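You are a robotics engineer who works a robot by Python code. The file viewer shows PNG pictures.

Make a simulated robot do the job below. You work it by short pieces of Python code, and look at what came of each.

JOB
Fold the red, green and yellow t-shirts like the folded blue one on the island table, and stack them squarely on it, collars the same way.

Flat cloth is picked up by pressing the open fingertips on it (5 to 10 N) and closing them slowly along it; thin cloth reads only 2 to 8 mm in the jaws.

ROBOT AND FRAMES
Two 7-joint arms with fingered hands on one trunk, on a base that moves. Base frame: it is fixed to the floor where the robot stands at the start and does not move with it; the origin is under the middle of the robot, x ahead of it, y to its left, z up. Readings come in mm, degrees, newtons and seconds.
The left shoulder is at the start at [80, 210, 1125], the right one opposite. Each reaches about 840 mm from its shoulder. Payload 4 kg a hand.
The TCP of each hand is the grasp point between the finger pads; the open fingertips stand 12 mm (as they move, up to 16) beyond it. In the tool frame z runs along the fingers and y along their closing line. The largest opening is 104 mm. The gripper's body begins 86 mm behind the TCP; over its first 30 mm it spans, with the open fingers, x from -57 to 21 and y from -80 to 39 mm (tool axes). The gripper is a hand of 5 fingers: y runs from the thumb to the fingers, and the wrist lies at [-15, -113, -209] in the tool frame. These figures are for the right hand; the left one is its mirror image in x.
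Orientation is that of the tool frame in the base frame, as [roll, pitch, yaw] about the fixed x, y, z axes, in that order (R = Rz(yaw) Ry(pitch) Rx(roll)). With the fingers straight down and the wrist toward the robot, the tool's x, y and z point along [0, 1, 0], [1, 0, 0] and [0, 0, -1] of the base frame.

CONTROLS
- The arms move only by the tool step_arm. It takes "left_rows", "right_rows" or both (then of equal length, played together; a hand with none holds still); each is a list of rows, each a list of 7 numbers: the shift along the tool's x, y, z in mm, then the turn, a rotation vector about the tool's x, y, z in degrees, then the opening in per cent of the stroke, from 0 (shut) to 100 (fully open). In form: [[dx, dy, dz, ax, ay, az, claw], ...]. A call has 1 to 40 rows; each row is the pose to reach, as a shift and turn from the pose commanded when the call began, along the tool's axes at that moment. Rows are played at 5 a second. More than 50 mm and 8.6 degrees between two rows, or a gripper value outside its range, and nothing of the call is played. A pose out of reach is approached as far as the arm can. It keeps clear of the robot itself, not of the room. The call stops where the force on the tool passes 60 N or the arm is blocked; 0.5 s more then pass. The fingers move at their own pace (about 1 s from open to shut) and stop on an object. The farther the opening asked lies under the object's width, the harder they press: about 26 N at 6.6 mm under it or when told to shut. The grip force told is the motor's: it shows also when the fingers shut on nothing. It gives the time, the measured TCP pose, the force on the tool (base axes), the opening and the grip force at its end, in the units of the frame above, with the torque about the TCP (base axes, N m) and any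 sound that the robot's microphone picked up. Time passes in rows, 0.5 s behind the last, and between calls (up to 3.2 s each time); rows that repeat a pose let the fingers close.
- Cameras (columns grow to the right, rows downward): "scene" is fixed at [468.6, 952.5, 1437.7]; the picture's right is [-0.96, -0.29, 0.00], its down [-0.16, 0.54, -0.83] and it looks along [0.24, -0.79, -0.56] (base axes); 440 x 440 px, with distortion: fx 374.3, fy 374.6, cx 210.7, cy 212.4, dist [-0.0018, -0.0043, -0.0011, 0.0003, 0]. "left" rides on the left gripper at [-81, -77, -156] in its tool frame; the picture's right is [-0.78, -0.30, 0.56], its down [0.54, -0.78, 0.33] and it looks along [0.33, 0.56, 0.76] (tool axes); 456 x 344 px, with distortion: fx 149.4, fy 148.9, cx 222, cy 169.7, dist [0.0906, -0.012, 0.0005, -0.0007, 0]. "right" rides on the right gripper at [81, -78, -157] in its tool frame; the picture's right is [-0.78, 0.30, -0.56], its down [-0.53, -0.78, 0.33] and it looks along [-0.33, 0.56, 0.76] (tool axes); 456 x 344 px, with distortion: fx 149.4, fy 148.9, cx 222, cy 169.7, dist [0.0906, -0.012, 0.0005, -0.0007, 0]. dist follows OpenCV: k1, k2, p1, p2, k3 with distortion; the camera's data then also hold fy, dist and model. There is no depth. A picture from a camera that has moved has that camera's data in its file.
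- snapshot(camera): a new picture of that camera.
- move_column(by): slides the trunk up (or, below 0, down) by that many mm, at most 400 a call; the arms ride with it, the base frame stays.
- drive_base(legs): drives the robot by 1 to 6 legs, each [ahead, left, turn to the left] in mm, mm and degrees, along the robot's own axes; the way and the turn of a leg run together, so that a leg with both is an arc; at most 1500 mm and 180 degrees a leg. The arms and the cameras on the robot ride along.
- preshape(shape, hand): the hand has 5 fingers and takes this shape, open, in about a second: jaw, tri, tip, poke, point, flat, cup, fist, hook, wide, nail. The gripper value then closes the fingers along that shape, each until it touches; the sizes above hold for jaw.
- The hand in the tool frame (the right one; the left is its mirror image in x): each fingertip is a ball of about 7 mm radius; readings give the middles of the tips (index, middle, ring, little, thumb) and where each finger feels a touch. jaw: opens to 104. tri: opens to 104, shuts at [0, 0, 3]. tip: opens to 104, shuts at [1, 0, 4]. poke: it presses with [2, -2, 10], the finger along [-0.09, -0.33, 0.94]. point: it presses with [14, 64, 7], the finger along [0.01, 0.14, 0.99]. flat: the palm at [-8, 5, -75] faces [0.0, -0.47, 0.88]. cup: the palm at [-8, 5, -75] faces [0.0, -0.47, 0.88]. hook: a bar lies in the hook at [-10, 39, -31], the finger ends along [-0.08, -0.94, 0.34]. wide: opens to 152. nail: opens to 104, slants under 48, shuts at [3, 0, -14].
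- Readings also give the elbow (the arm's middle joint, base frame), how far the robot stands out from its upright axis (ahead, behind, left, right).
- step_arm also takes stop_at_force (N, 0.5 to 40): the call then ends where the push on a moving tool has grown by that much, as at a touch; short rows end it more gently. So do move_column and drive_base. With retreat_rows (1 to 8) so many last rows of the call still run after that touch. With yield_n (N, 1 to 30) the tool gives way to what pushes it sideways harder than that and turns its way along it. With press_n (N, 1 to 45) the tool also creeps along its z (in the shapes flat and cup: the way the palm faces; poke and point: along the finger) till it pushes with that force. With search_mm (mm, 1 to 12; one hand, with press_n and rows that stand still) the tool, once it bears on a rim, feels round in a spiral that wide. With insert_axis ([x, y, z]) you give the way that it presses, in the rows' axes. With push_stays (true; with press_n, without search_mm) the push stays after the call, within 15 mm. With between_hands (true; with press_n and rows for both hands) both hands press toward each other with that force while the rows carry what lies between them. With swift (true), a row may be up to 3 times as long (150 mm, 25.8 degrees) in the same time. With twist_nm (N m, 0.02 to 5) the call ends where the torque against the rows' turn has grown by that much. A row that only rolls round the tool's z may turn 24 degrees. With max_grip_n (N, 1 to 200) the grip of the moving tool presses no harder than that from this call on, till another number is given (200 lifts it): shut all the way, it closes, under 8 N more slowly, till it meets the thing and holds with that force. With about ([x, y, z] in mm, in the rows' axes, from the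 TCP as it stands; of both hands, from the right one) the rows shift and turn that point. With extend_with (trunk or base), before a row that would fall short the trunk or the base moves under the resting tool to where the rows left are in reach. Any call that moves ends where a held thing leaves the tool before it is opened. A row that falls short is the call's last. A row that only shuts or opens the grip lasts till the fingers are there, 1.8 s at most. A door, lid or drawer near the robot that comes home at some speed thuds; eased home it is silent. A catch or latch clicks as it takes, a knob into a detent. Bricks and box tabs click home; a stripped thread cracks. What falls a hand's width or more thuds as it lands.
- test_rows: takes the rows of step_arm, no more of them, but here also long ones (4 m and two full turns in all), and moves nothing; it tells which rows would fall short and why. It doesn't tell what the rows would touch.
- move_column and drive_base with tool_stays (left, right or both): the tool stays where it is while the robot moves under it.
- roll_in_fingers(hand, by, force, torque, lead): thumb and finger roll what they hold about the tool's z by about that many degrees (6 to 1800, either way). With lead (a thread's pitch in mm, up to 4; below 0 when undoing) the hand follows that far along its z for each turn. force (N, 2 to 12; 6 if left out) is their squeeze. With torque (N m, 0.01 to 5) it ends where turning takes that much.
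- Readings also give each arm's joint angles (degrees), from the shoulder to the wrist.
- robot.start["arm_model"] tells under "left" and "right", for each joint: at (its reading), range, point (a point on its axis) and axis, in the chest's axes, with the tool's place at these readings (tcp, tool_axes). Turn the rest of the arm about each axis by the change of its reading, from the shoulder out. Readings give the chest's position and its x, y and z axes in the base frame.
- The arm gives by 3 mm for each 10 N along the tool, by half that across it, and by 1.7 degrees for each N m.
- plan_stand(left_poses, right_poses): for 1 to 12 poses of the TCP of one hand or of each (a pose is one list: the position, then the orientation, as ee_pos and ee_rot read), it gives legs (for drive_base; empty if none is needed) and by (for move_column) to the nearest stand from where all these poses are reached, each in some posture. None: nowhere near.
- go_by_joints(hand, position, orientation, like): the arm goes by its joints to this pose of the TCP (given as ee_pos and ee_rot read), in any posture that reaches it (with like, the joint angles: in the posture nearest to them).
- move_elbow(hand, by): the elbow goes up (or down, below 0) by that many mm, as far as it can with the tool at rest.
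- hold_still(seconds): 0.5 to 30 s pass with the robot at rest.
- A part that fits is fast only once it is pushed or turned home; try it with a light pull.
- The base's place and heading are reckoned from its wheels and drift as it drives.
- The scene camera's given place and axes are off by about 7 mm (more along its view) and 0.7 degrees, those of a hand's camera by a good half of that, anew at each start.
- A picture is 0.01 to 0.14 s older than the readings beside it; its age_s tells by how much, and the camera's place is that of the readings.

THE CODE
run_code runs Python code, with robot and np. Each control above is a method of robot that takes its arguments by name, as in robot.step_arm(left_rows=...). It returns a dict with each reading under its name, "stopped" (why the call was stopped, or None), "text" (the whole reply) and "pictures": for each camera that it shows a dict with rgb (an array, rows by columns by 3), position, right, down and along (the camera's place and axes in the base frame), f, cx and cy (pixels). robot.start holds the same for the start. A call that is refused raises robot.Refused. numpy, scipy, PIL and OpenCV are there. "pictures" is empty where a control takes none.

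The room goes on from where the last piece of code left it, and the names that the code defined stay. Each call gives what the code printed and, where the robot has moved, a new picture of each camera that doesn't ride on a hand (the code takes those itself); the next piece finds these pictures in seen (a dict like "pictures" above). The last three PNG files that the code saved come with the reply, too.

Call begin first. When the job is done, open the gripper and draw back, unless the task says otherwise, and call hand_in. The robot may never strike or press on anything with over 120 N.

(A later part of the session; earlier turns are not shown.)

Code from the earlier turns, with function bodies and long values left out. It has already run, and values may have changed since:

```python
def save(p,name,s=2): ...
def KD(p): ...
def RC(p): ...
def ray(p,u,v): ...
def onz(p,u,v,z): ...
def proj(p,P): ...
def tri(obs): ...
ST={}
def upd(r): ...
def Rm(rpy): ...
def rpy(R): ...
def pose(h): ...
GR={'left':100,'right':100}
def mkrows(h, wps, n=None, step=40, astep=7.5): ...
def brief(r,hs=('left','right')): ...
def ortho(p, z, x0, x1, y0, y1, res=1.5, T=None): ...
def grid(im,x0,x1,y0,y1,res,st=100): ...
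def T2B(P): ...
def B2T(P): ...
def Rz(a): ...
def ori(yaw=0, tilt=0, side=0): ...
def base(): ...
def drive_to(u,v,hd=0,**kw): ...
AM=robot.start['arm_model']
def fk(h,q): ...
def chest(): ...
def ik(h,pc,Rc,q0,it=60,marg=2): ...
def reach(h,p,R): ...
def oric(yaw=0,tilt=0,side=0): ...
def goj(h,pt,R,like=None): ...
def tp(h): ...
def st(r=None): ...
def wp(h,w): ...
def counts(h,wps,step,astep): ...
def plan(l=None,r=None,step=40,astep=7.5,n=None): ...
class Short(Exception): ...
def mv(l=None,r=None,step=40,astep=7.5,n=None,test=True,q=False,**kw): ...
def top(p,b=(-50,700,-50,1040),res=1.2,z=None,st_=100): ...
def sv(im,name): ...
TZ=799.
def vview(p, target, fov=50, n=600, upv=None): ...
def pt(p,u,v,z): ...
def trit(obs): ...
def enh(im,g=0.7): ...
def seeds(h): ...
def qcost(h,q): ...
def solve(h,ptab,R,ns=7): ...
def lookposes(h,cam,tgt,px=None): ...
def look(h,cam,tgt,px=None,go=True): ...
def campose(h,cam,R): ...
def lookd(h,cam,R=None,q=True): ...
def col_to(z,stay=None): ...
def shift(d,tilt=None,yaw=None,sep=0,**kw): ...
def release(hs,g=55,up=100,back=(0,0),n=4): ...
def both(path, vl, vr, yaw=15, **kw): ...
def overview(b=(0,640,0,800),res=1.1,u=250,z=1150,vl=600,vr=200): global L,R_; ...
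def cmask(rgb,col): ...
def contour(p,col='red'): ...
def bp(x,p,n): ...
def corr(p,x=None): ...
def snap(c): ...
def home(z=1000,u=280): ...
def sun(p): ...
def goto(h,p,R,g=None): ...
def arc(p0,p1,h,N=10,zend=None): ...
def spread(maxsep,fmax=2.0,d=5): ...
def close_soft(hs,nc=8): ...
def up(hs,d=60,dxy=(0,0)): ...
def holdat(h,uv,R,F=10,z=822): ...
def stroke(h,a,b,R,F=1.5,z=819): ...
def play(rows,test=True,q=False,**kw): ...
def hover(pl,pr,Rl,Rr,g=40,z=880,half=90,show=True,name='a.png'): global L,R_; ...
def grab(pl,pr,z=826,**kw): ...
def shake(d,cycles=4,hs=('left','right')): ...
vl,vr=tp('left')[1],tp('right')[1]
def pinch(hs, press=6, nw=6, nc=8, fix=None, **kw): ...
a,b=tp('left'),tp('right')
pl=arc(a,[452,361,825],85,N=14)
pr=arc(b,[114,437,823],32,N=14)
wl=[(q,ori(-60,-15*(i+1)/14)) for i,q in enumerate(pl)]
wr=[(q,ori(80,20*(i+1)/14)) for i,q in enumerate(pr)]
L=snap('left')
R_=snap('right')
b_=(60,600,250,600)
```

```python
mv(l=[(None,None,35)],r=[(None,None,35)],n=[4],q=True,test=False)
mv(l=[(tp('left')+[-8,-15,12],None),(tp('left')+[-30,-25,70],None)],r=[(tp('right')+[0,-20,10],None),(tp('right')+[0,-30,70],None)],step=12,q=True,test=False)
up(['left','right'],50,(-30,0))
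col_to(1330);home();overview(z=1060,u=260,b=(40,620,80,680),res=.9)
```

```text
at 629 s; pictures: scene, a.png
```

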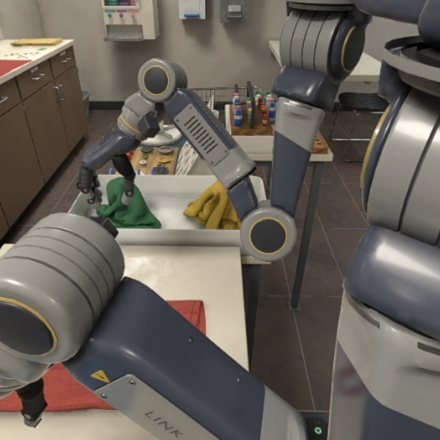

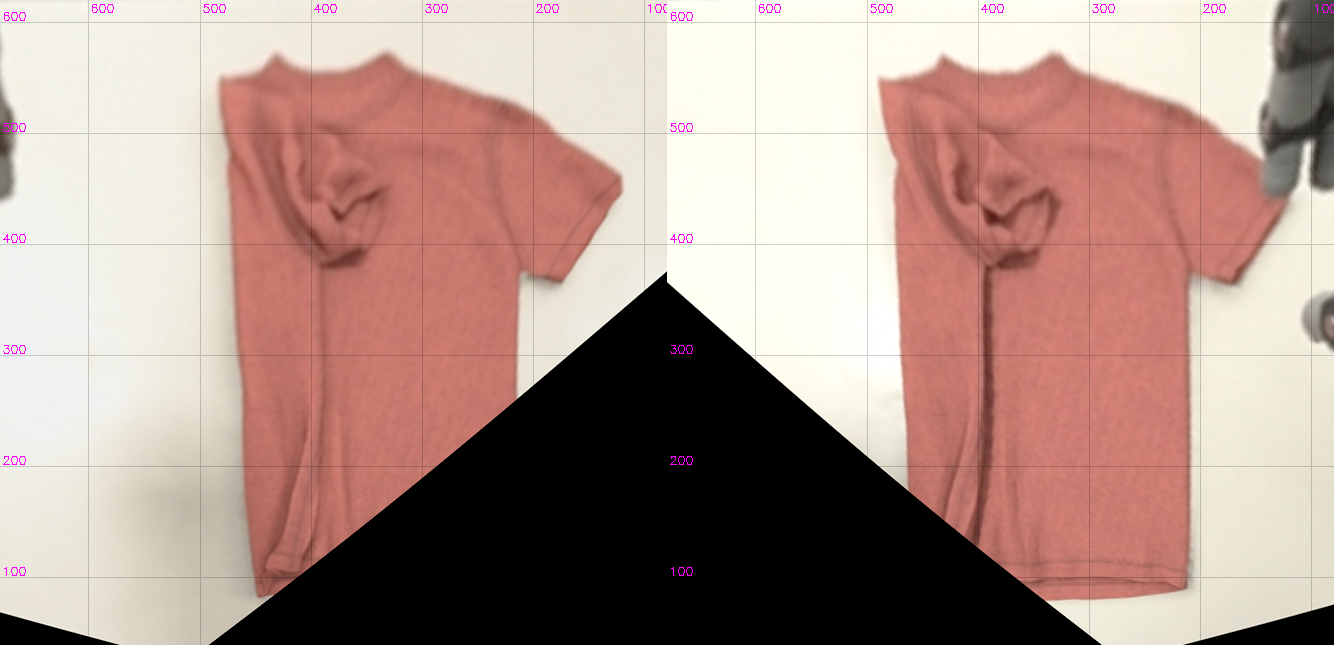

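```python
col_to(1250)
goto('left',[455,462,880],ori(-70,20),0)
goto('right',[455,390,880],ori(70,20),0)
holdat('left',[455,458],ori(-70,20),z=828,F=8)
stroke('right',[452,400],[445,290],ori(70,20),F=1.2,z=824)
up(['left'])
mv(l=[([380,520,930],ori(-20))],r=[([400,230,930],ori(20))],q=True)
L=snap('left');R_=snap('right');b_=(330,600,250,520);sv(enh(np.hstack([top(L,b_,.55,z=TZ+10,st_=50),top(R_,b_,.55,z=TZ+10,st_=50)])),'a.png')
```

```text
at 657 s; pictures: scene, a.png
```

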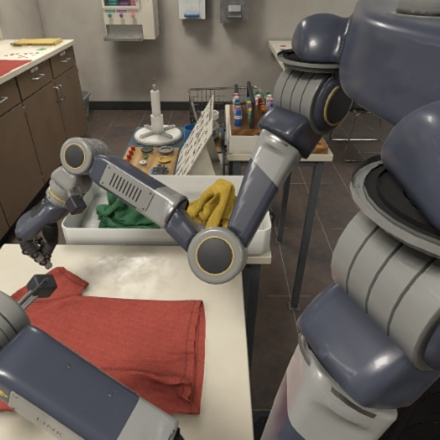

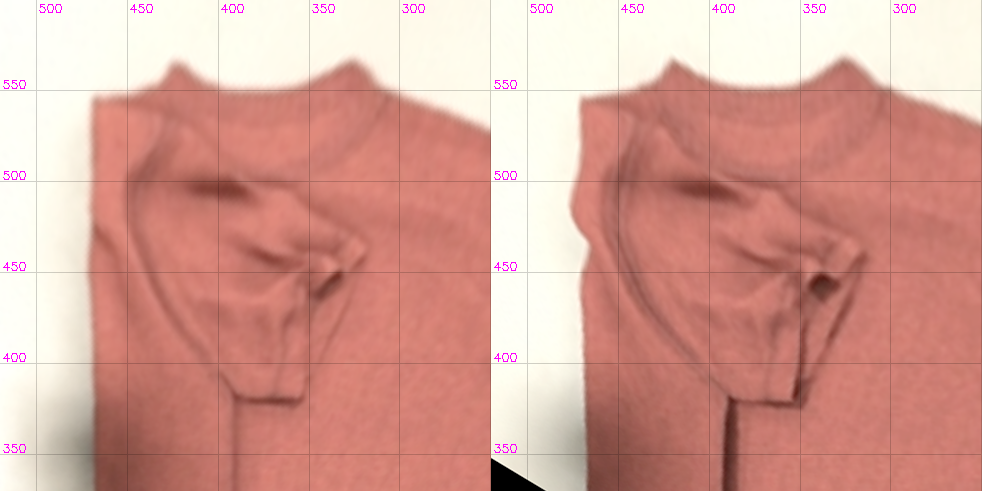

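```python
home();drive_to(-150,375);col_to(1240)
goto('right',[440,138,900],ori(80),30)
goto('left',[105,216,900],ori(-80),30)
hover([105,216],[440,138],ori(-80),ori(80),g=30,z=900);st()
```

```text
base [-152.2  373.    -0.1] None
  l [104.6 214.9 900.2] F [-0.7, -0.1, -0.6] open 30.5 grip 0.1 q [  3  39 -82 106  34 -70  12]
  r [440.4 137.9 899.9] F [0.3, 0.1, -0.8] open 30.9 grip 0.0 q [  11   53   11   46   29 -102  -92]
at 680 s; pictures: scene, a.png
```

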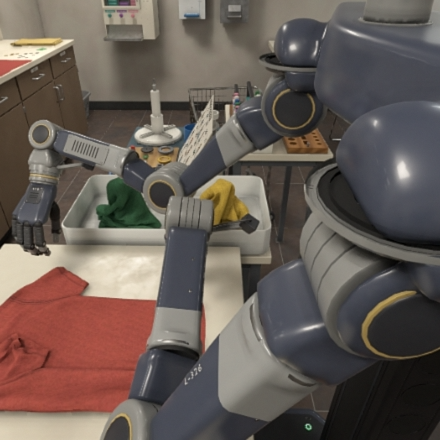

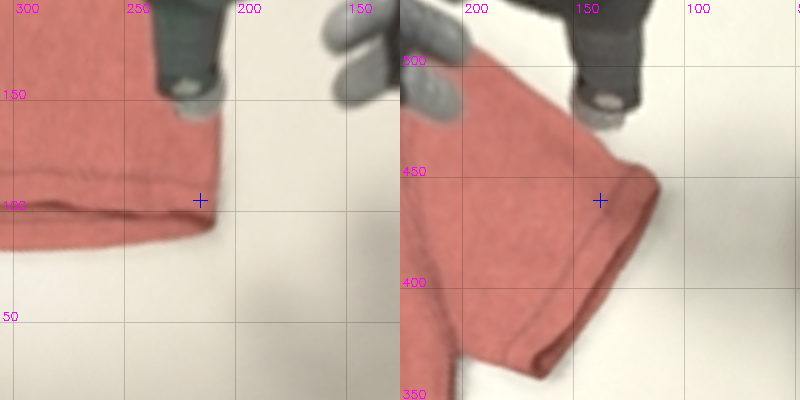

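```python
grab([110,216],[432,131],fix={'left':'thumb','right':'fingers'})
a,b=tp('left'),tp('right')
pl=arc(a,[110,305,823],30,N=14);pr=arc(b,[436,404,829],90,N=14)
wl=[(q,ori(-80,20*(i+1)/14)) for i,q in enumerate(pl)];wr=[(q,ori(80,-15*(i+1)/14)) for i,q in enumerate(pr)]
mv(l=wl,r=wr,n=[2]*14)
L=snap('left');R_=snap('right');b_=(60,600,200,550);sv(enh(np.hstack([top(L,b_,.9,z=TZ+8),top(R_,b_,.9,z=TZ+8)])),'a.png')
```

```text
pinched [('l', array([108., 230., 812.]), 5.9, 7.5), ('r', array([434., 145., 813.]), 4.9, 6.4)]
  l [110.6 304.1 819.2] F [-0.3, 0.7, 0.5] open 1.0 grip 26.0 q [  57   43 -133  107   38  -20   -8]
  r [434.  404.5 821.8] F [0.0, -0.8, 0.6] open 0.7 grip 26.0 q [-20  56   0  30  20 -75 -64]
at 692 s; pictures: scene, a.png
```

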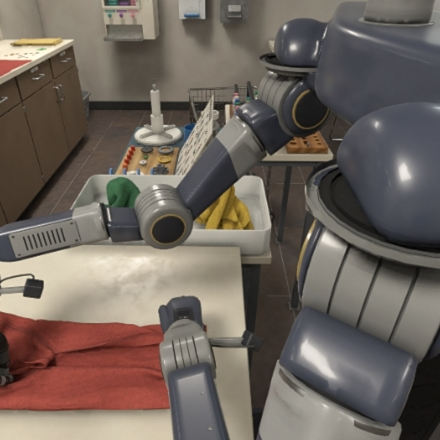

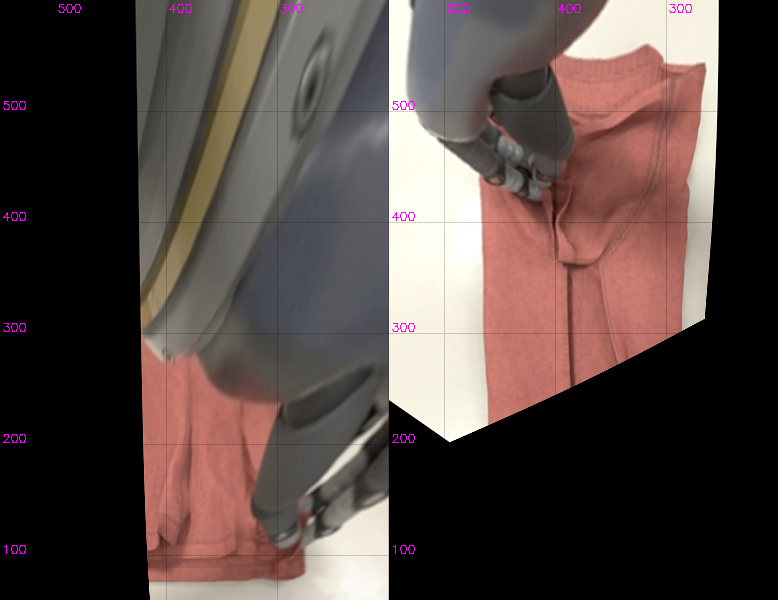

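```python
mv(l=[([110,313,823],None)],r=[([424,415,828],None)],n=[4],q=True,test=False)
mv(l=[(None,None,30)],r=[(None,None,30)],n=[4],q=True,test=False)
mv(l=[(tp('left')+[0,20,10],None),(tp('left')+[0,30,70],None)],r=[(tp('right')+[-5,15,12],None),(tp('right')+[-30,15,70],None)],step=12,q=True,test=False)
up(['left','right'],50,(0,0))
col_to(1330);home();overview(z=1000,u=260,b=(40,620,230,520),res=.8,vl=540,vr=210)
```

```text
at 708 s; pictures: scene, a.png
```

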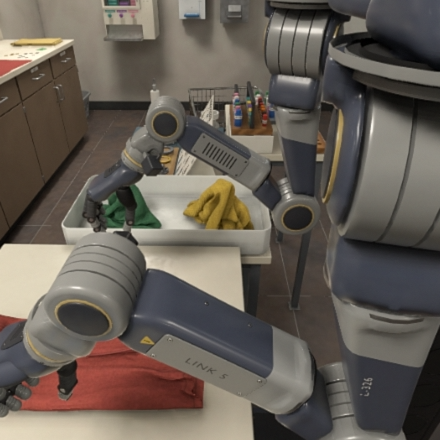

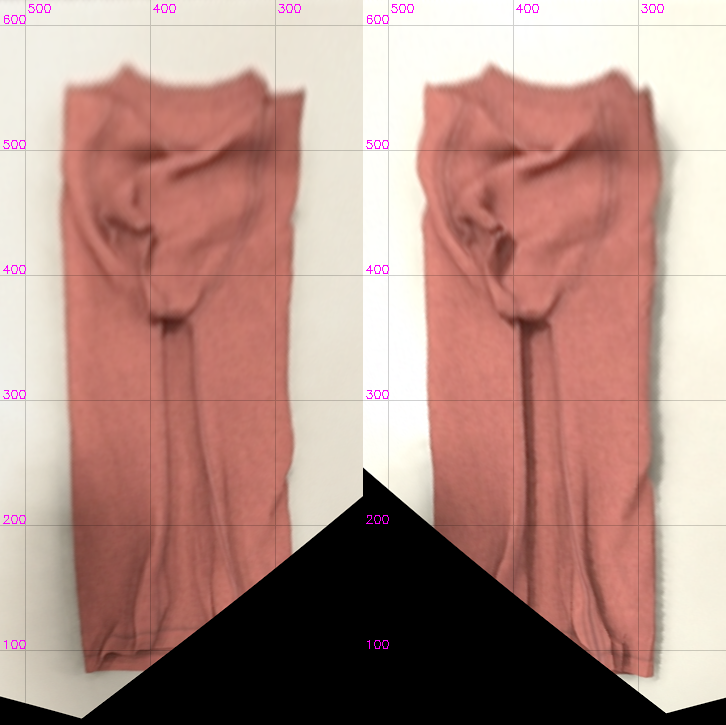

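```python
col_to(1250)
goto('right',[440,302,880],ori(70,20),0)
goto('left',[440,378,880],ori(-70,20),0)
holdat('right',[440,304],ori(70,20),z=830,F=8)
stroke('left',[436,372],[428,452],ori(-70,20),F=1.2,z=828)
up(['right'])
mv(l=[([380,540,930],ori(-20))],r=[([400,210,930],ori(20))],q=True)
L=snap('left');R_=snap('right');b_=(330,600,250,520);sv(enh(np.hstack([top(L,b_,.55,z=TZ+10,st_=50),top(R_,b_,.55,z=TZ+10,st_=50)])),'a.png')
```

```text
at 734 s; pictures: scene, a.png
```

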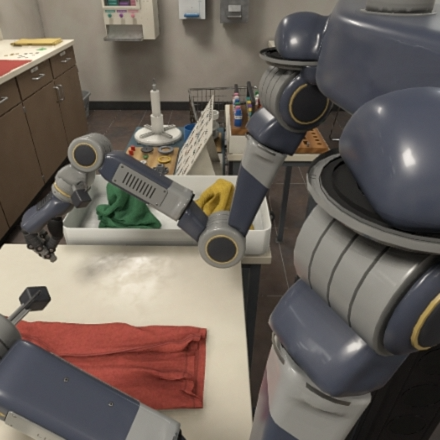

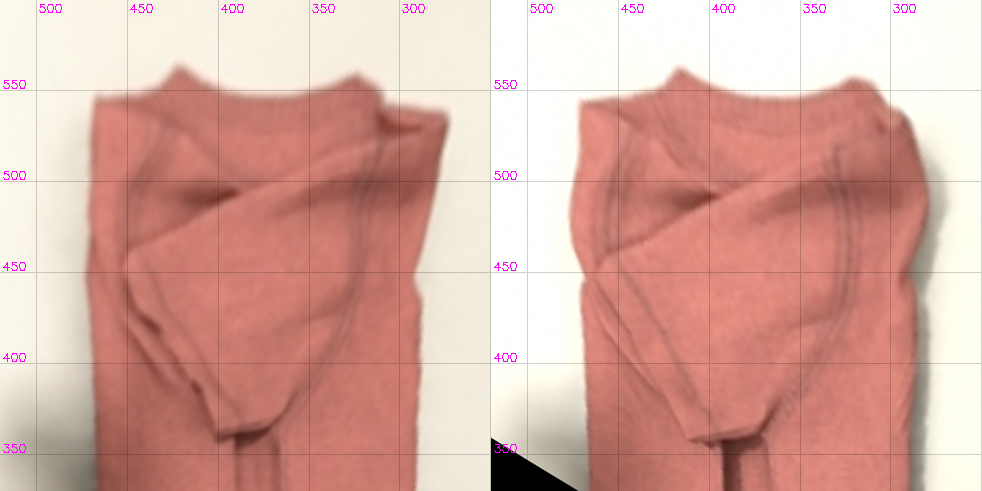

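```python
goto('left',[534,452,900],ori(-25,0),32)
goto('right',[530,302,900],ori(25,0),32)
hover([534,452],[530,302],ori(-25),ori(25),g=32,z=900,half=65);st()
```

```text
l [534.5 451.3 900.3] F [-0.1, 0.4, -0.2] open 32.8 grip 0.0 q [  6  53 -34  50  30 -60  -6]
  r [530.6 301.8 900. ] F [1.1, 0.5, -0.4] open 31.9 grip 0.1 q [-15  50  15  51   2 -65 -23]
at 748 s; pictures: scene, a.png
```

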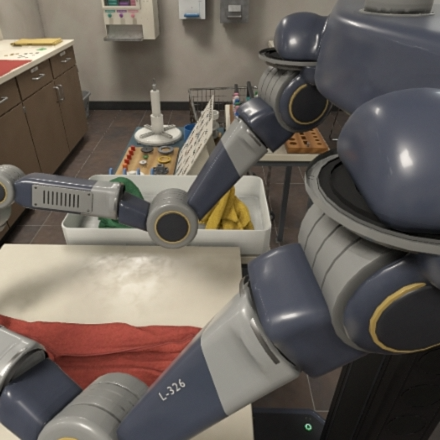

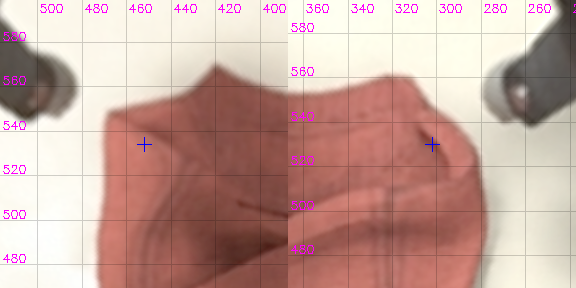

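```python
mv(l=[([535,449,900],ori(-17),38)],r=[([530,304,900],ori(17),42)],q=True)
grab([535,449],[530,304],z=836,nw=8,fix={'left':'thumb','right':'thumb'})
a,b=tp('left'),tp('right')
mv(l=[([a[0]-15,a[1],870],None),([450,a[1],935],None),([380,a[1],965],ori(-20,8))],r=[([b[0]-12,b[1],870],None),([447,b[1],935],None),([377,b[1],965],ori(20,8))],step=15)
L=snap('left');R_=snap('right');sv(enh(np.hstack([L['rgb'],R_['rgb']])),'a.png')
```

```text
pinched [('l', array([519., 454., 813.]), 4.8, 6.2), ('r', array([511., 299., 813.]), 5.3, 8.2)]
  stopped: stopped in row 11 (right hand): the held thing left the tool; the commanded pose is now the measured one ['stopped in row 11 (right hand): the held thing left the tool; the commanded pose is now the measured one']
  l [463.5 452.8 917.4] F [0.2, -1.2, -0.2] open 1.8 grip 25.8 q [ 10  41 -34  76  18 -73   8]
  r [457.9 300.1 916.5] F [0.6, 0.4, 0.7] open 0.5 grip 25.5 q [-21  36  14  77  -2 -75 -10]
at 758 s; pictures: scene, a.png
```

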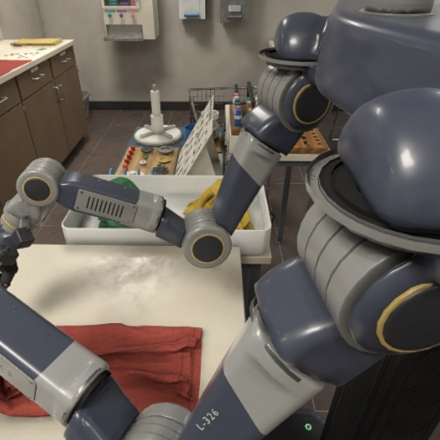

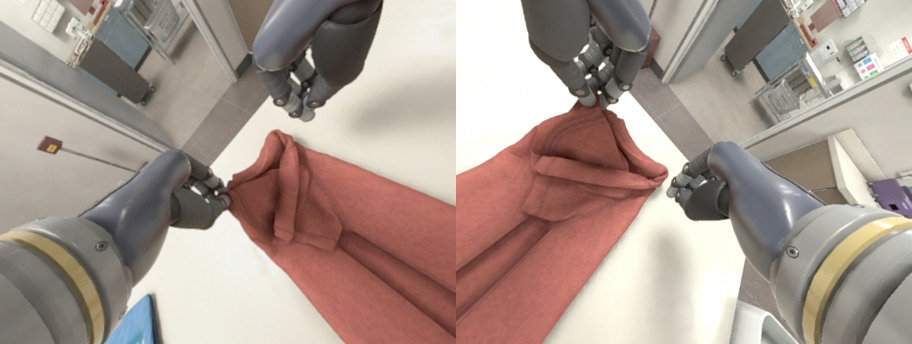

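```python
mv(r=[([440,230,960],ori(20))],q=True)
mv(l=[([500,454,880],None),([524,455,826],None)],step=12,q=True,test=False)
release(['left'],g=36)
mv(l=[([380,540,930],ori(-20))],r=[([400,210,930],ori(20))],q=True)
L=snap('left');R_=snap('right');b_=(250,600,250,520);sv(enh(np.hstack([top(L,b_,.55,z=TZ+10,st_=50),top(R_,b_,.55,z=TZ+10,st_=50)])),'a.png')
```

```text
at 767 s; pictures: scene, a.png
```

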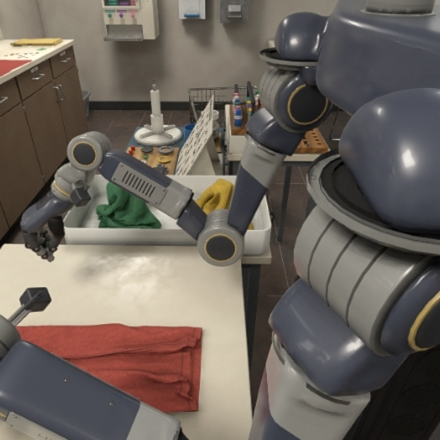

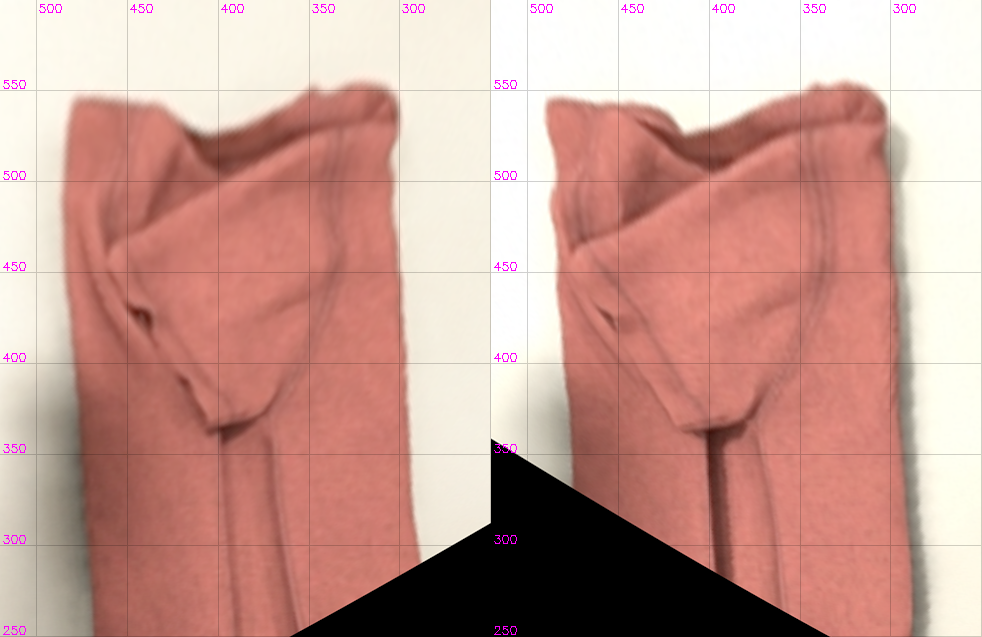

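```python
mv(l=[([520,461,900],ori(-15),52)],r=[([526,324,900],ori(15),52)],q=True)
grab([520,461],[526,324],z=836,nw=8,press=9,nc=10)
a,b=tp('left'),tp('right')
mv(l=[([a[0]-15,a[1]-2,870],None),([450,a[1]-5,935],None),([380,a[1]-8,965],ori(-20,8))],r=[([b[0]-18,b[1]-2,870],None),([452,b[1]-5,935],None),([382,b[1]-8,965],ori(20,8))],step=15)
L=snap('left');R_=snap('right');sv(enh(np.hstack([L['rgb'],R_['rgb']])),'a.png')
```

```text
pinched [('l', array([519., 460., 811.]), 8.7, 9.8), ('r', array([527., 325., 812.]), 9.4, 8.4)]
  l [379.6 453.3 960.8] F [-0.4, 0.2, 0.1] open 6.9 grip 25.7 q [ 16  26 -35 103  13 -79   5]
  r [380.7 318.4 959.8] F [0.6, -0.6, -1.2] open 6.7 grip 25.9 q [-24  24  10 101   1 -81  -7]
at 783 s; pictures: scene, a.png
```

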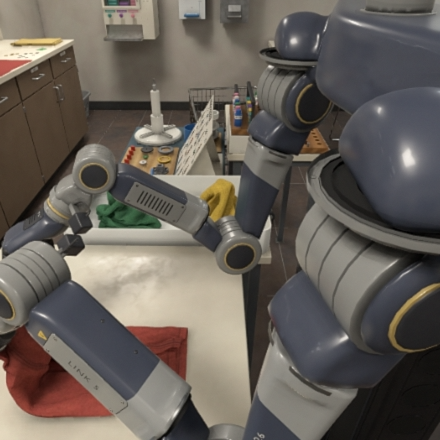

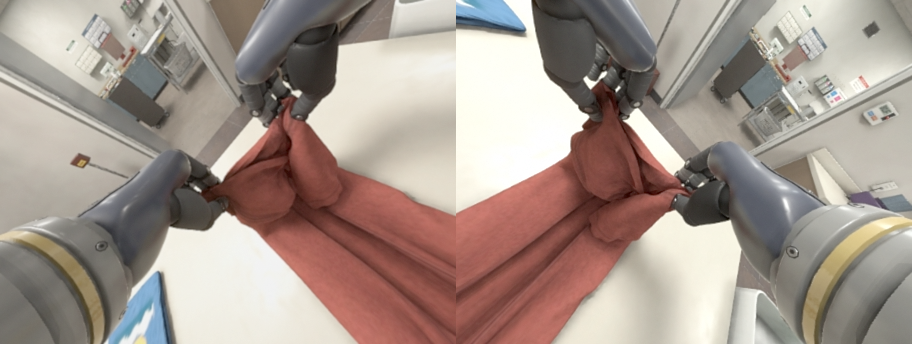

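```python
mv(l=[([450,448,930],ori(-15,10)),([520,446,870],ori(-15,20)),([535,446,845],ori(-15,25)),([530,446,826],ori(-15,20))],r=[([450,310,930],ori(15,10)),([520,306,870],ori(15,20)),([535,306,845],ori(15,25)),([530,306,826],ori(15,20))],step=12)
release(['left','right'],g=50)
mv(l=[([380,540,930],ori(-20))],r=[([400,210,930],ori(20))],q=True)
L=snap('left');R_=snap('right');b_=(250,620,250,520);sv(enh(np.hstack([top(L,b_,.55,z=TZ+10,st_=50),top(R_,b_,.55,z=TZ+10,st_=50)])),'a.png')
```

```text
l [530.1 446.5 826. ] F [0.5, 0.6, 0.1] open 3.7 grip 26.2 q [  7  33 -32  56   8 -28  10]
  r [532.7 304.  826.3] F [0.0, 0.2, 0.3] open 6.2 grip 25.3 q [-16  31  11  56   7 -30 -14]
at 794 s; pictures: scene, a.png
```

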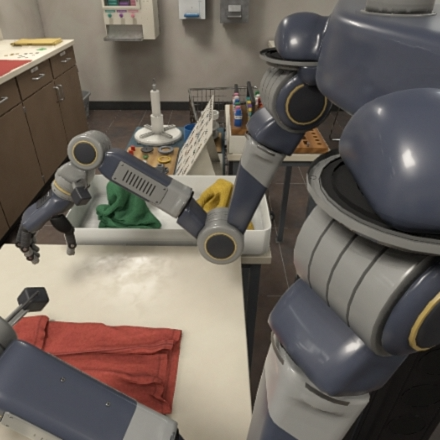

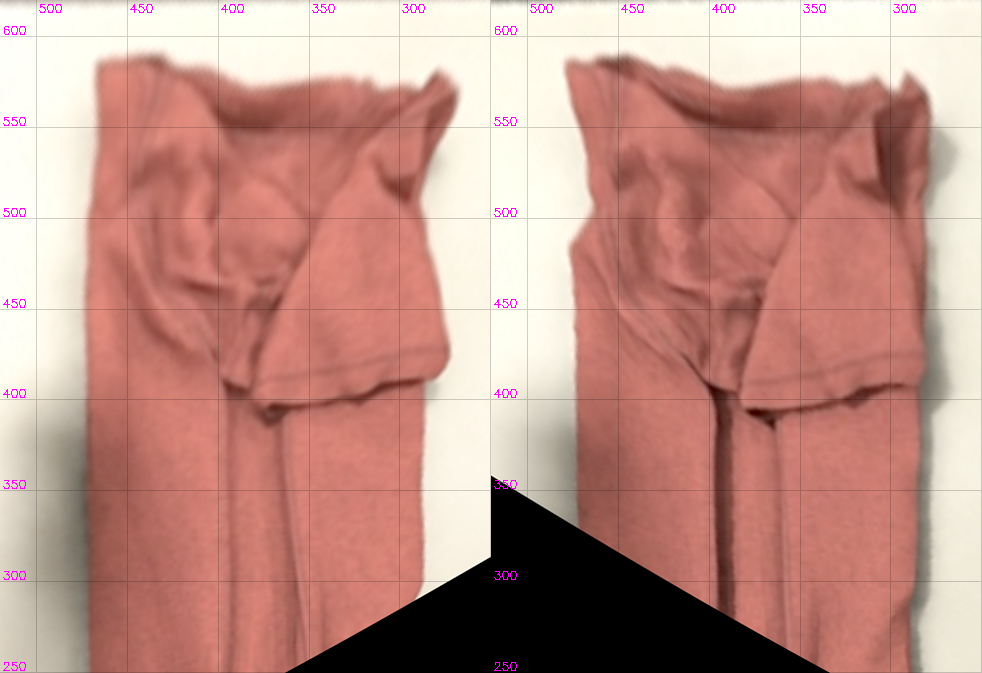

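```python
drive_to(-230,378);col_to(1280);home()
overview(z=1000,u=220,b=(60,620,230,520),res=.8,vl=540,vr=210)
```

```text
base [-229.   374.1    0. ] None
at 803 s; pictures: scene, a.png
```

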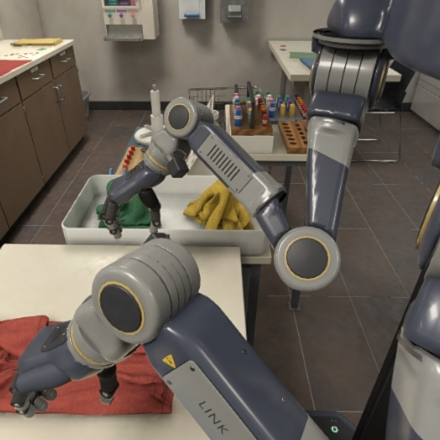

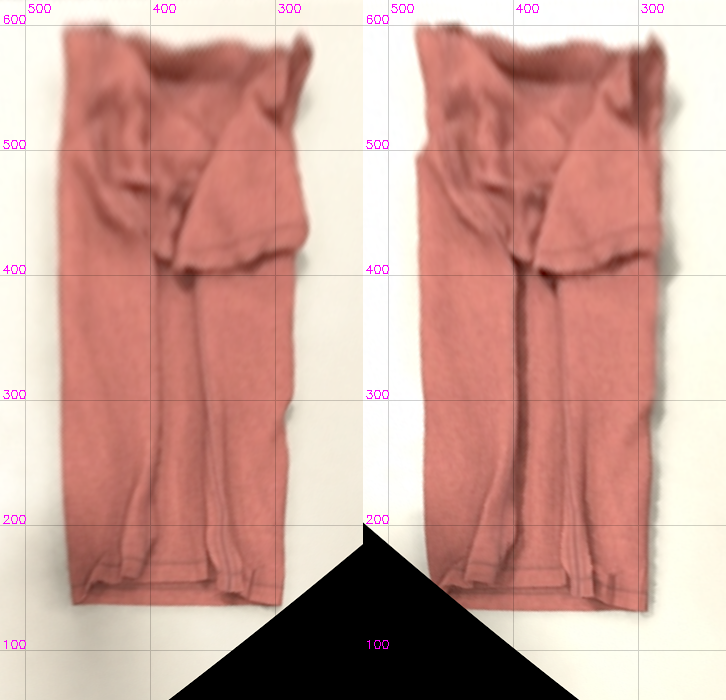

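```python
hover([155,440],[155,316],ori(-20,15),ori(20,15),g=46,z=890,show=False)
grab([155,440],[155,316],z=830,nw=7,press=8,nc=9)
a,b=tp('left'),tp('right')
mv(l=[([165,443,865],None),([225,445,935],ori(-20,5)),([290,445,965],ori(-20,0))],r=[([165,313,865],None),([225,311,935],ori(20,5)),([290,311,965],ori(20,0))],step=15)
r=upd(robot.drive_base(legs=[[110,0,0]]));st(r)
L=snap('left');R_=snap('right');sv(enh(np.hstack([L['rgb'],R_['rgb']])),'a.png')
```

```text
pinched [('l', array([160., 435., 811.]), 6.2, 8.0), ('r', array([164., 321., 812.]), 7.6, 9.2)]
  l [290.9 447.2 958. ] F [0.4, -0.1, -1.0] open 5.0 grip 25.7 q [ 36  49 -77  98  30 -74  33]
  r [288.2 310.8 957.9] F [0.3, 0.6, -0.6] open 5.1 grip 26.2 q [-61  91 114  98 -47 -51 -79]
  l [398.3 447.9 959.3] F [0.3, -0.4, 0.3] open 5.0 grip 25.7 q [ 36  49 -77  98  30 -74  33]
  r [397.5 311.3 959.7] F [-1.2, 0.6, 0.0] open 4.4 grip 25.8 q [-61  91 114  98 -47 -51 -79]
at 822 s; pictures: scene, a.png
```

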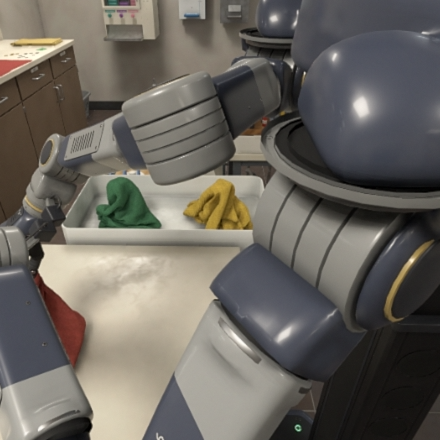

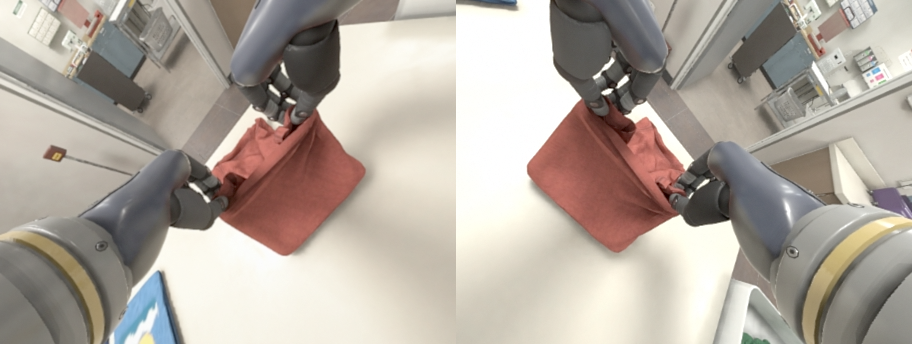

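```python
mv(l=[([460,448,925],ori(-20,-5)),([515,448,868],ori(-20,-12))],r=[([460,310,925],ori(20,-5)),([515,310,868],ori(20,-12))],step=15)
L=snap('left');R_=snap('right');b_=(280,640,240,520);sv(enh(np.hstack([top(L,b_,.7,z=TZ+10,st_=50),top(R_,b_,.7,z=TZ+10,st_=50)])),'a.png')
```

```text
l [516.7 447.5 867.6] F [-0.5, -0.1, -0.1] open 4.9 grip 25.8 q [ 11  59 -68  46  48 -58  13]
  r [515.2 311.1 866.8] F [0.5, -0.2, -0.5] open 4.4 grip 26.0 q [-35  77 110  47 -75 -46 -44]
at 825 s; pictures: scene, a.png
```

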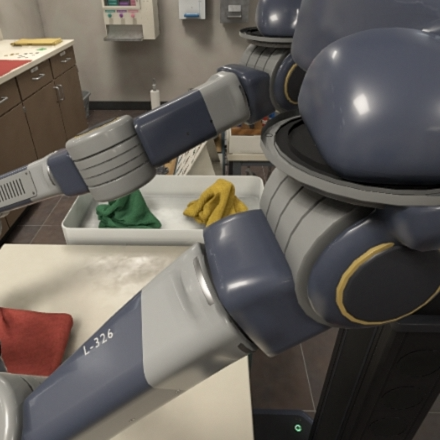

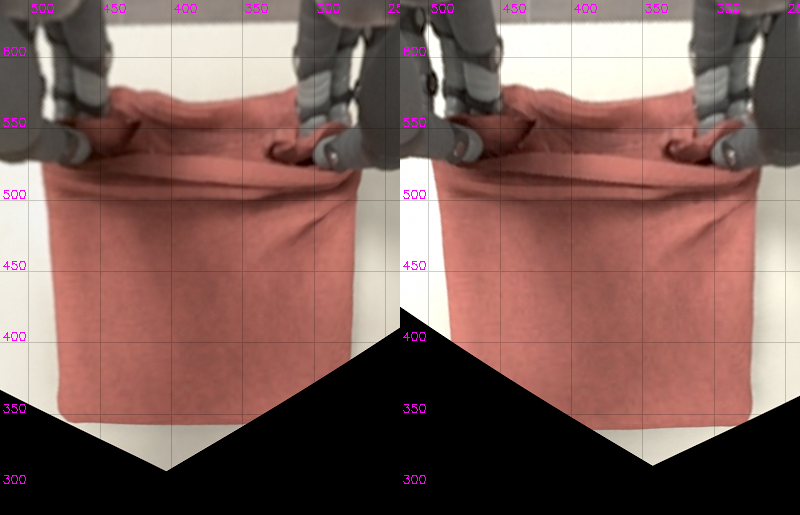

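```python
mv(l=[([543,448,838],ori(-20,-12))],r=[([543,310,838],ori(20,-12))],step=10)
mv(l=[(None,None,42)],r=[(None,None,42)],n=[5],q=True,test=False)
up(['left','right'],60,(5,0))
mv(l=[([380,540,950],ori(-20))],r=[([380,210,950],ori(20))],q=True)
L=snap('left');R_=snap('right');b_=(300,630,240,520);sv(enh(np.hstack([top(L,b_,.6,z=TZ+15,st_=50),top(R_,b_,.6,z=TZ+15,st_=50)])),'a.png')
```

```text
l [543.2 447.9 839. ] F [0.4, -1.0, 0.2] open 4.9 grip 25.9 q [  3  61 -64  29  52 -51   6]
  r [542.2 309.7 840.2] F [-0.6, 0.3, -0.5] open 4.4 grip 26.3 q [-26  72 106  29 -80 -44 -33]
at 833 s; pictures: scene, a.png
```

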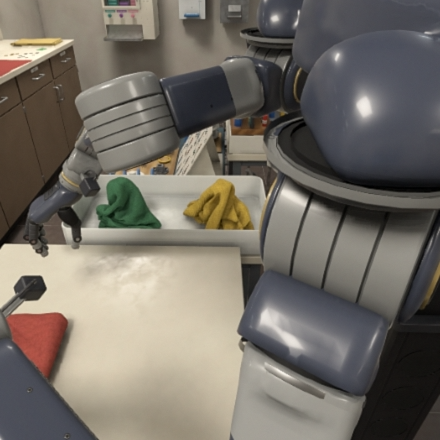

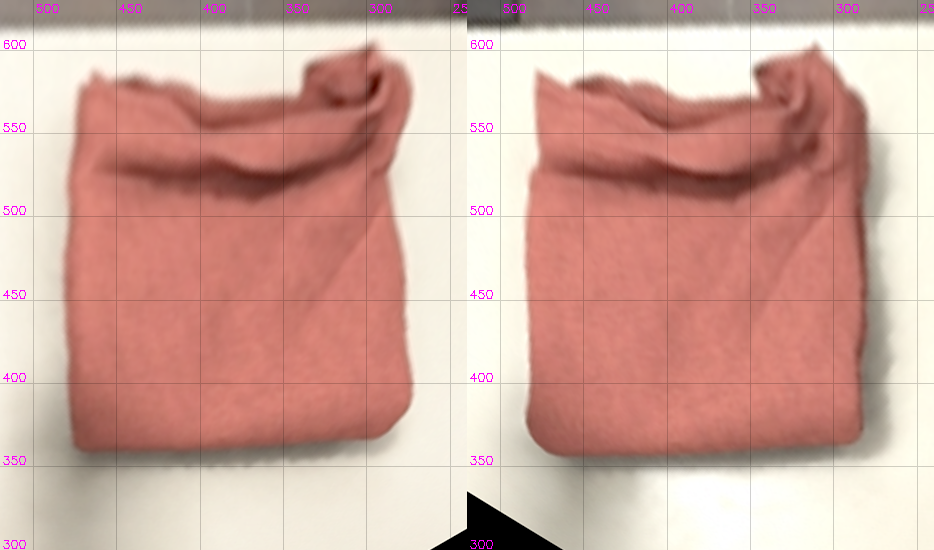

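```python
mv(l=[([300,600,1000],ori(-20))],r=[([380,300,980],ori(0,28))],q=True)
r=upd(robot.preshape(shape='flat',hand='right'));GR['right']=100
print(r['right_fingertips'],r['right_opening']);st(r)
pos,R=pose('right');print((B2T(np.array(r['right_fingertips'])@R.T+pos)-tp('right')).round(),(B2T(R@np.array([-8,5,-75])+pos)-tp('right')).round())
L=lookd('left',[330,600,985],ori(-60,10));sv(enh(vview(L,[470,380,850],70,600)['rgb']),'a.png')
```

```text
[[11.6, 91.7, -20.7], [-10.0, 98.5, -13.0], [-32.8, 94.6, -20.4], [-52.6, 69.8, -30.4], [43.7, 54.9, -45.7]] 96.2
  l [299.4 600.1 999.8] F [0.1, -0.5, 0.5] open 42.0 grip 0.0 q [ 80  45 -84 122  46 -79  10]
  r [377.6 301.8 978.6] F [0.3, 0.6, 0.1] open 96.2 grip 0.2 q [ -83   81  126  113   21  -35 -104]
[[ 71.  12.  61.]
 [ 81.  -9.  58.]
 [ 74. -32.  62.]
 [ 48. -52.  60.]
 [ 27.  44.  66.]] [-31.  -8.  69.]
at 837 s; pictures: scene, a.png
```

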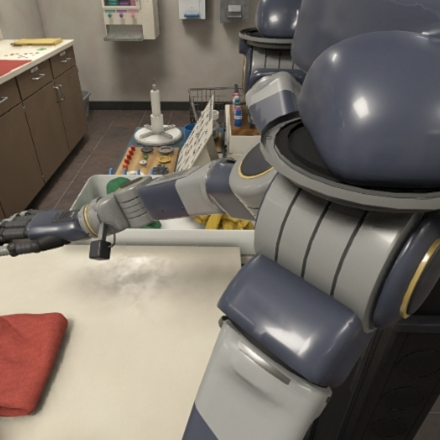

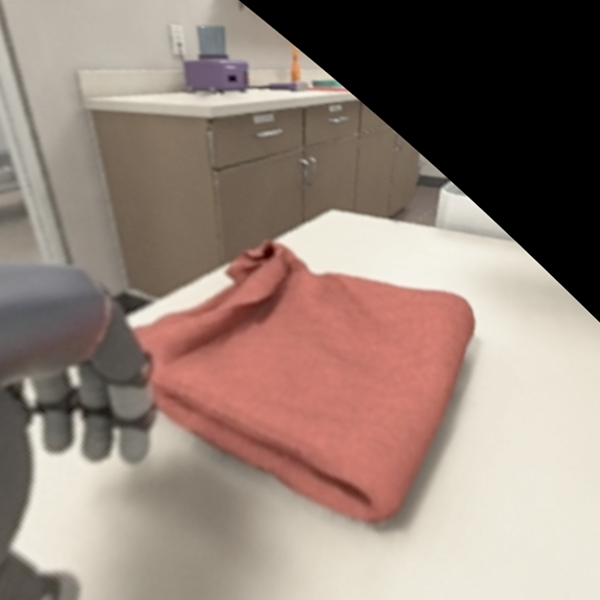

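```python
def pat(h,uv,yaw=0,ztop=850,F=20,n=12,lift=70):
    R=ori(yaw,30);hd=np.array([np.cos(np.radians(yaw)),np.sin(np.radians(yaw))]);c=np.array(uv)-hd*50
    mv(**{h[0]:[([c[0],c[1],ztop-53+35],R)]},q=True);mv(**{h[0]:[([c[0],c[1],ztop-53],R)]},q=True,step=15,test=False)
    r=mv(**{h[0]:[(None,None)]},n=[n],press_n=F,test=False,q=True)
    print('pat',uv,'tips at %.1f over table'%(tp(h)[2]+53.5-TZ),ST[h+'_wrist_force'],r.get(h+'_touch'))
    up([h],lift)
mv(l=[([330,640,900],None)],q=True)
pat('right',[385,330]);pat('right',[385,430]);pat('right',[550,325],ztop=865)
mv(r=[([380,250,980],ori(0,28))],q=True)
L=lookd('left',[330,600,985],ori(-60,10));sv(enh(vview(L,[470,380,850],70,600)['rgb']),'a.png')
```

```text
pat [385, 330] tips at -1.6 over table [-2.2, -2.1, 19.7] None
  stopped: None ['right hand out of reach, approached as far as the arm can: row 1 (row 1: joint 3, 7 at its end (1 is at the shoulder); short by 0.0 mm and 0.0 degrees)']
  l [328.6 639.6 900.2] F [0.0, -0.4, 0.7] open 42.0 grip 0.1 q [ 82  44 -84  88  85 -69 -65]
  r [335.6 426.3 796.3] F [-0.4, -0.6, -0.1] open 0.1 grip 0.0 q [ -85   66  146   71   93  -36 -173]
Traceback (most recent call last):
  File "code91", line 9, in <module>
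    pat('right',[385,330]);pat('right',[385,430]);pat('right',[550,325],ztop=865)
                           ~~~^^^^^^^^^^^^^^^^^^^
  File "code91", line 5, in pat
    r=mv(**{h[0]:[(None,None)]},n=[n],press_n=F,test=False,q=True)
  File "code11", line 29, in mv
    return play(plan(l,r,step,astep,n),test,q,**kw)
  File "code65", line 5, in play
    if 'out of reach' in res['text']: raise Short('fell short while moving')
                                      ^^^^^^^^^^^^^^^^^^^^^^^^^^^^^^^^^^^^^^
Short: fell short while moving
at 849 s; pictures: scene
```

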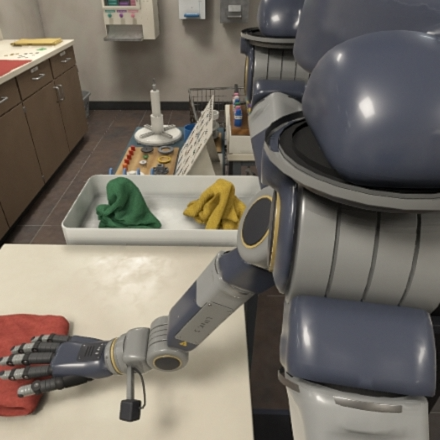

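```python
def qcost(h,q):
    sg=1 if h=='left' else -1
    rg=np.array(AM[h]['range']);m=np.minimum(q-rg[:,0],rg[:,1]-q)
    return np.sum(np.maximum(0,35-m)**2)/100+0.00002*np.sum((q-np.array(ST[h+'_joint angles']))**2)+((q[2]*sg+50)/40)**2+((q[0]*sg-25)/50)**2
mv(r=[(tp('right')+[0,-40,100],None)],q=True,test=False)
goto('right',[335,400,900],ori(10,30));st()
pat('right',[385,430],yaw=10);pat('right',[550,325],ztop=865,yaw=10)
mv(r=[([380,250,980],ori(0,28))],q=True)
L=lookd('left',[330,600,985],ori(-60,10));sv(enh(vview(L,[470,380,850],70,600)['rgb']),'a.png')
```

```text
l [328.7 639.4 900.1] F [-0.2, 0.5, 0.4] open 42.0 grip 0.1 q [ 82  44 -84  88  85 -69 -65]
  r [335.4 400.8 900.5] F [0.6, 0.0, 0.8] open 0.1 grip 0.1 q [-58  -5  12  99 -50 -45  58]
pat [385, 430] tips at -4.5 over table [-4.3, -4.9, 19.2] [None, None, None, None, [23.0, 4.7, -63.5]]
pat [550, 325] tips at 6.4 over table [-1.6, -2.5, 12.7] None
at 872 s; pictures: scene, a.png
```

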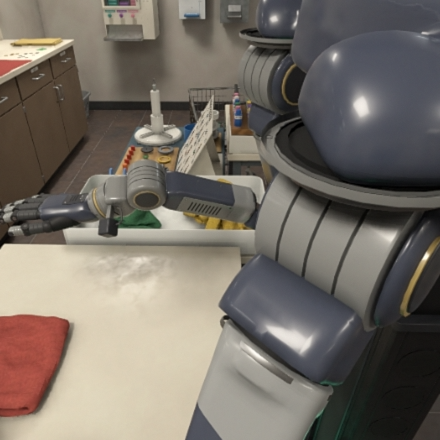

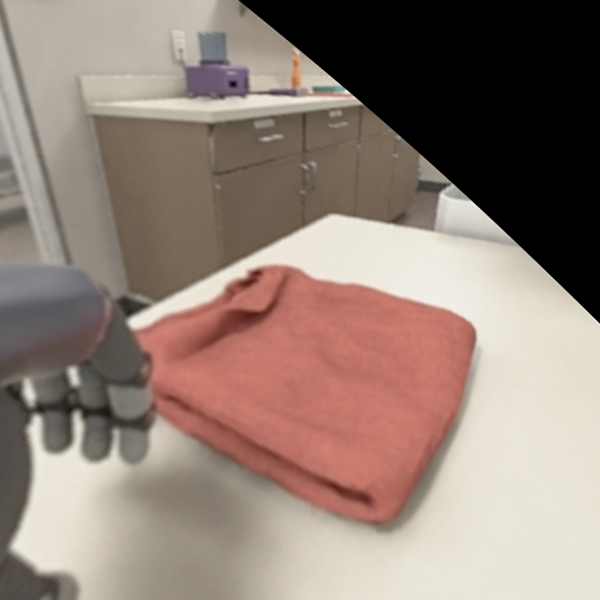

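```python
r=upd(robot.preshape(shape='jaw',hand='right'));GR['right']=100
drive_to(-170,378)
goto('left',[372,450,900],ori(-15,10),40);goto('right',[372,308,900],ori(15,10),40)
hover([372,450],[372,308],ori(-15,10),ori(15,10),g=40,z=900,half=65)
```

```text
base [-167.3  379.6    0. ] None
at 882 s; pictures: scene, a.png
```

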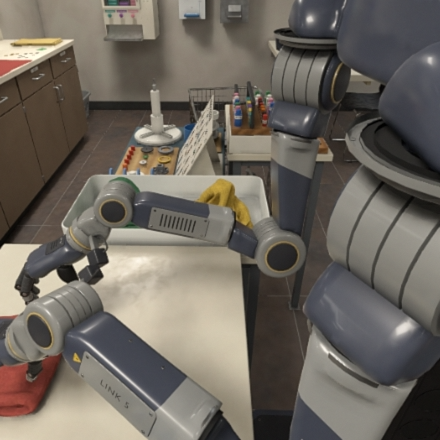

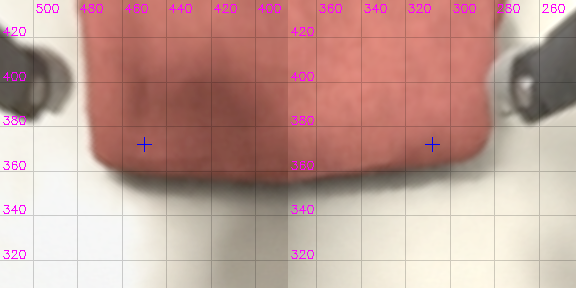

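```python
mv(l=[(None,ori(-15,0))],r=[(None,ori(15,0))],q=True)
grab([370,449],[372,311],z=836,nw=8,press=8,nc=9)
a,b=tp('left'),tp('right')
mv(l=[([385,a[1],870],None),([450,a[1],970],None),([500,a[1],1040],ori(-15,10)),([480,a[1],1090],None)],r=[([385,b[1],870],None),([450,b[1],970],None),([500,b[1],1040],ori(15,10)),([480,b[1],1090],None)],step=15)
mv(l=[([270,a[1],1080],None)],r=[([270,b[1],1080],None)],step=15,q=True)
L=snap('left');R_=snap('right');sv(enh(np.hstack([L['rgb'],R_['rgb']])),'a.png')
```

```text
pinched [('l', array([371., 447., 817.]), 9.3, 8.3), ('r', array([373., 311., 819.]), 10.6, 8.6)]
  l [ 481.   447.3 1084.9] F [0.6, 0.1, -1.2] open 7.1 grip 26.8 q [ 15  60 -47  79  28 -76  22]
  r [ 481.2  311.6 1082.7] F [0.1, 0.4, 0.3] open 5.7 grip 26.3 q [-34  56  37  79 -18 -79 -21]
at 898 s; pictures: scene, a.png
```

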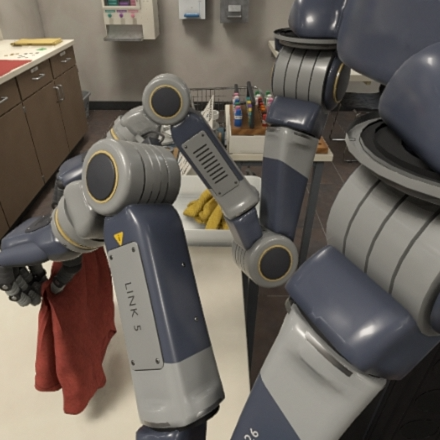

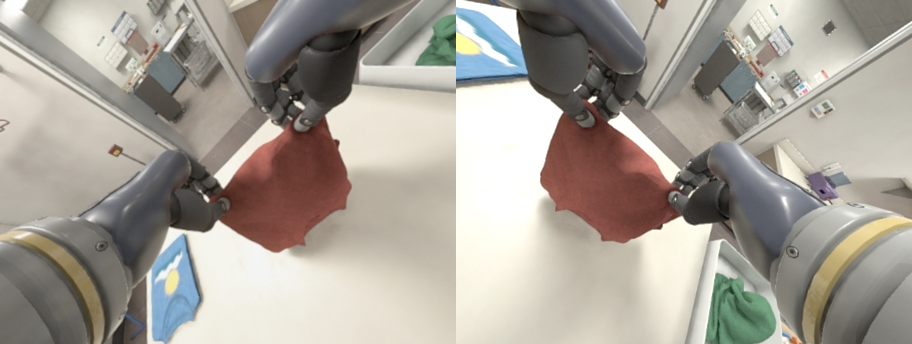

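```python
vl,vr=tp('left')[1],tp('right')[1]
both([(275,1052,0),(310,1030,-8),(375,985,-15),(440,915,-20),(485,860,-22),(497,835,-22)],vl,vr,yaw=15,step=12)
mv(l=[(None,None,40)],r=[(None,None,40)],n=[5],q=True,test=False)
up(['left','right'],60,(5,0))
mv(l=[([320,540,950],ori(-20))],r=[([320,210,950],ori(20))],q=True)
L=snap('left');R_=snap('right');b_=(230,560,240,520);sv(enh(np.hstack([top(L,b_,.6,z=TZ+15,st_=50),top(R_,b_,.6,z=TZ+15,st_=50)])),'a.png')
```

```text
Traceback (most recent call last):
  File "code35", line 4, in both
    return mv(l=[([u,vl,z],ori(-yaw,t)) for u,z,t in path],r=[([u,vr,z],ori(yaw,t)) for u,z,t in path],**kw)
  File "code11", line 29, in mv
    return play(plan(l,r,step,astep,n),test,q,**kw)
  File "code65", line 4, in play
    res=_play0(rows,test,q,**kw)
  File "code11", line 23, in play
    if 'fall short' in t: raise Short(t.split('fingertips at')[0])
                          ^^^^^^^^^^^^^^^^^^^^^^^^^^^^^^^^^^^^^^^^
Short: left hand would fall short: row 30, 31 (row 30: joint 4 at its end (1 is at the shoulder); short by 8.0 mm and 0.0 degrees; the last pose is in reach with the trunk moved by -50.0 mm; with extend_with the robot looks for a place from which the rows are in reach)
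right hand would fall short: row 30, 31 (row 30: joint 4 at its end (1 is at the shoulder); short by 5.0 mm and 0.0 degrees; the last pose is in reach with the trunk moved by -50.0 mm; with extend_with the robot looks for a place from which the rows are in reach)
left
at 899 s; pictures: scene
```

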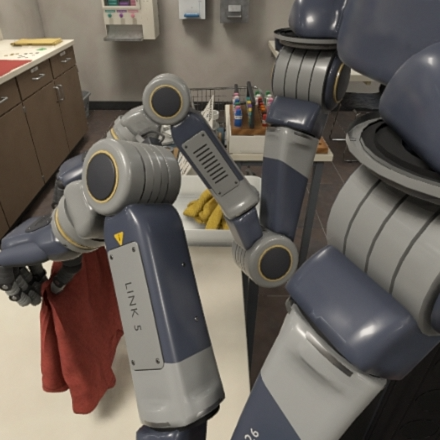

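```python
drive_to(-122,379)
vl,vr=tp('left')[1],tp('right')[1]
both([(270,1080,5),(275,1052,0),(310,1030,-8),(375,985,-15),(440,915,-20),(485,860,-22),(497,835,-22)],vl,vr,yaw=15,step=12)
mv(l=[(None,None,40)],r=[(None,None,40)],n=[5],q=True,test=False)
up(['left','right'],60,(5,0))
mv(l=[([320,540,950],ori(-20))],r=[([320,210,950],ori(20))],q=True)
L=snap('left');R_=snap('right');b_=(230,560,240,520);sv(enh(np.hstack([top(L,b_,.6,z=TZ+15,st_=50),top(R_,b_,.6,z=TZ+15,st_=50)])),'a.png')
```

```text
base [-125.3  378.2   -0.1] None
  l [498.5 447.4 837.2] F [-0.3, -0.2, 0.2] open 6.5 grip 26.4 q [ -1  58 -47  31  36 -65   9]
  r [498.1 310.6 835.6] F [-0.8, -0.2, 0.8] open 4.8 grip 25.8 q [-23  56  36  31 -27 -67 -11]
at 915 s; pictures: scene, a.png
```

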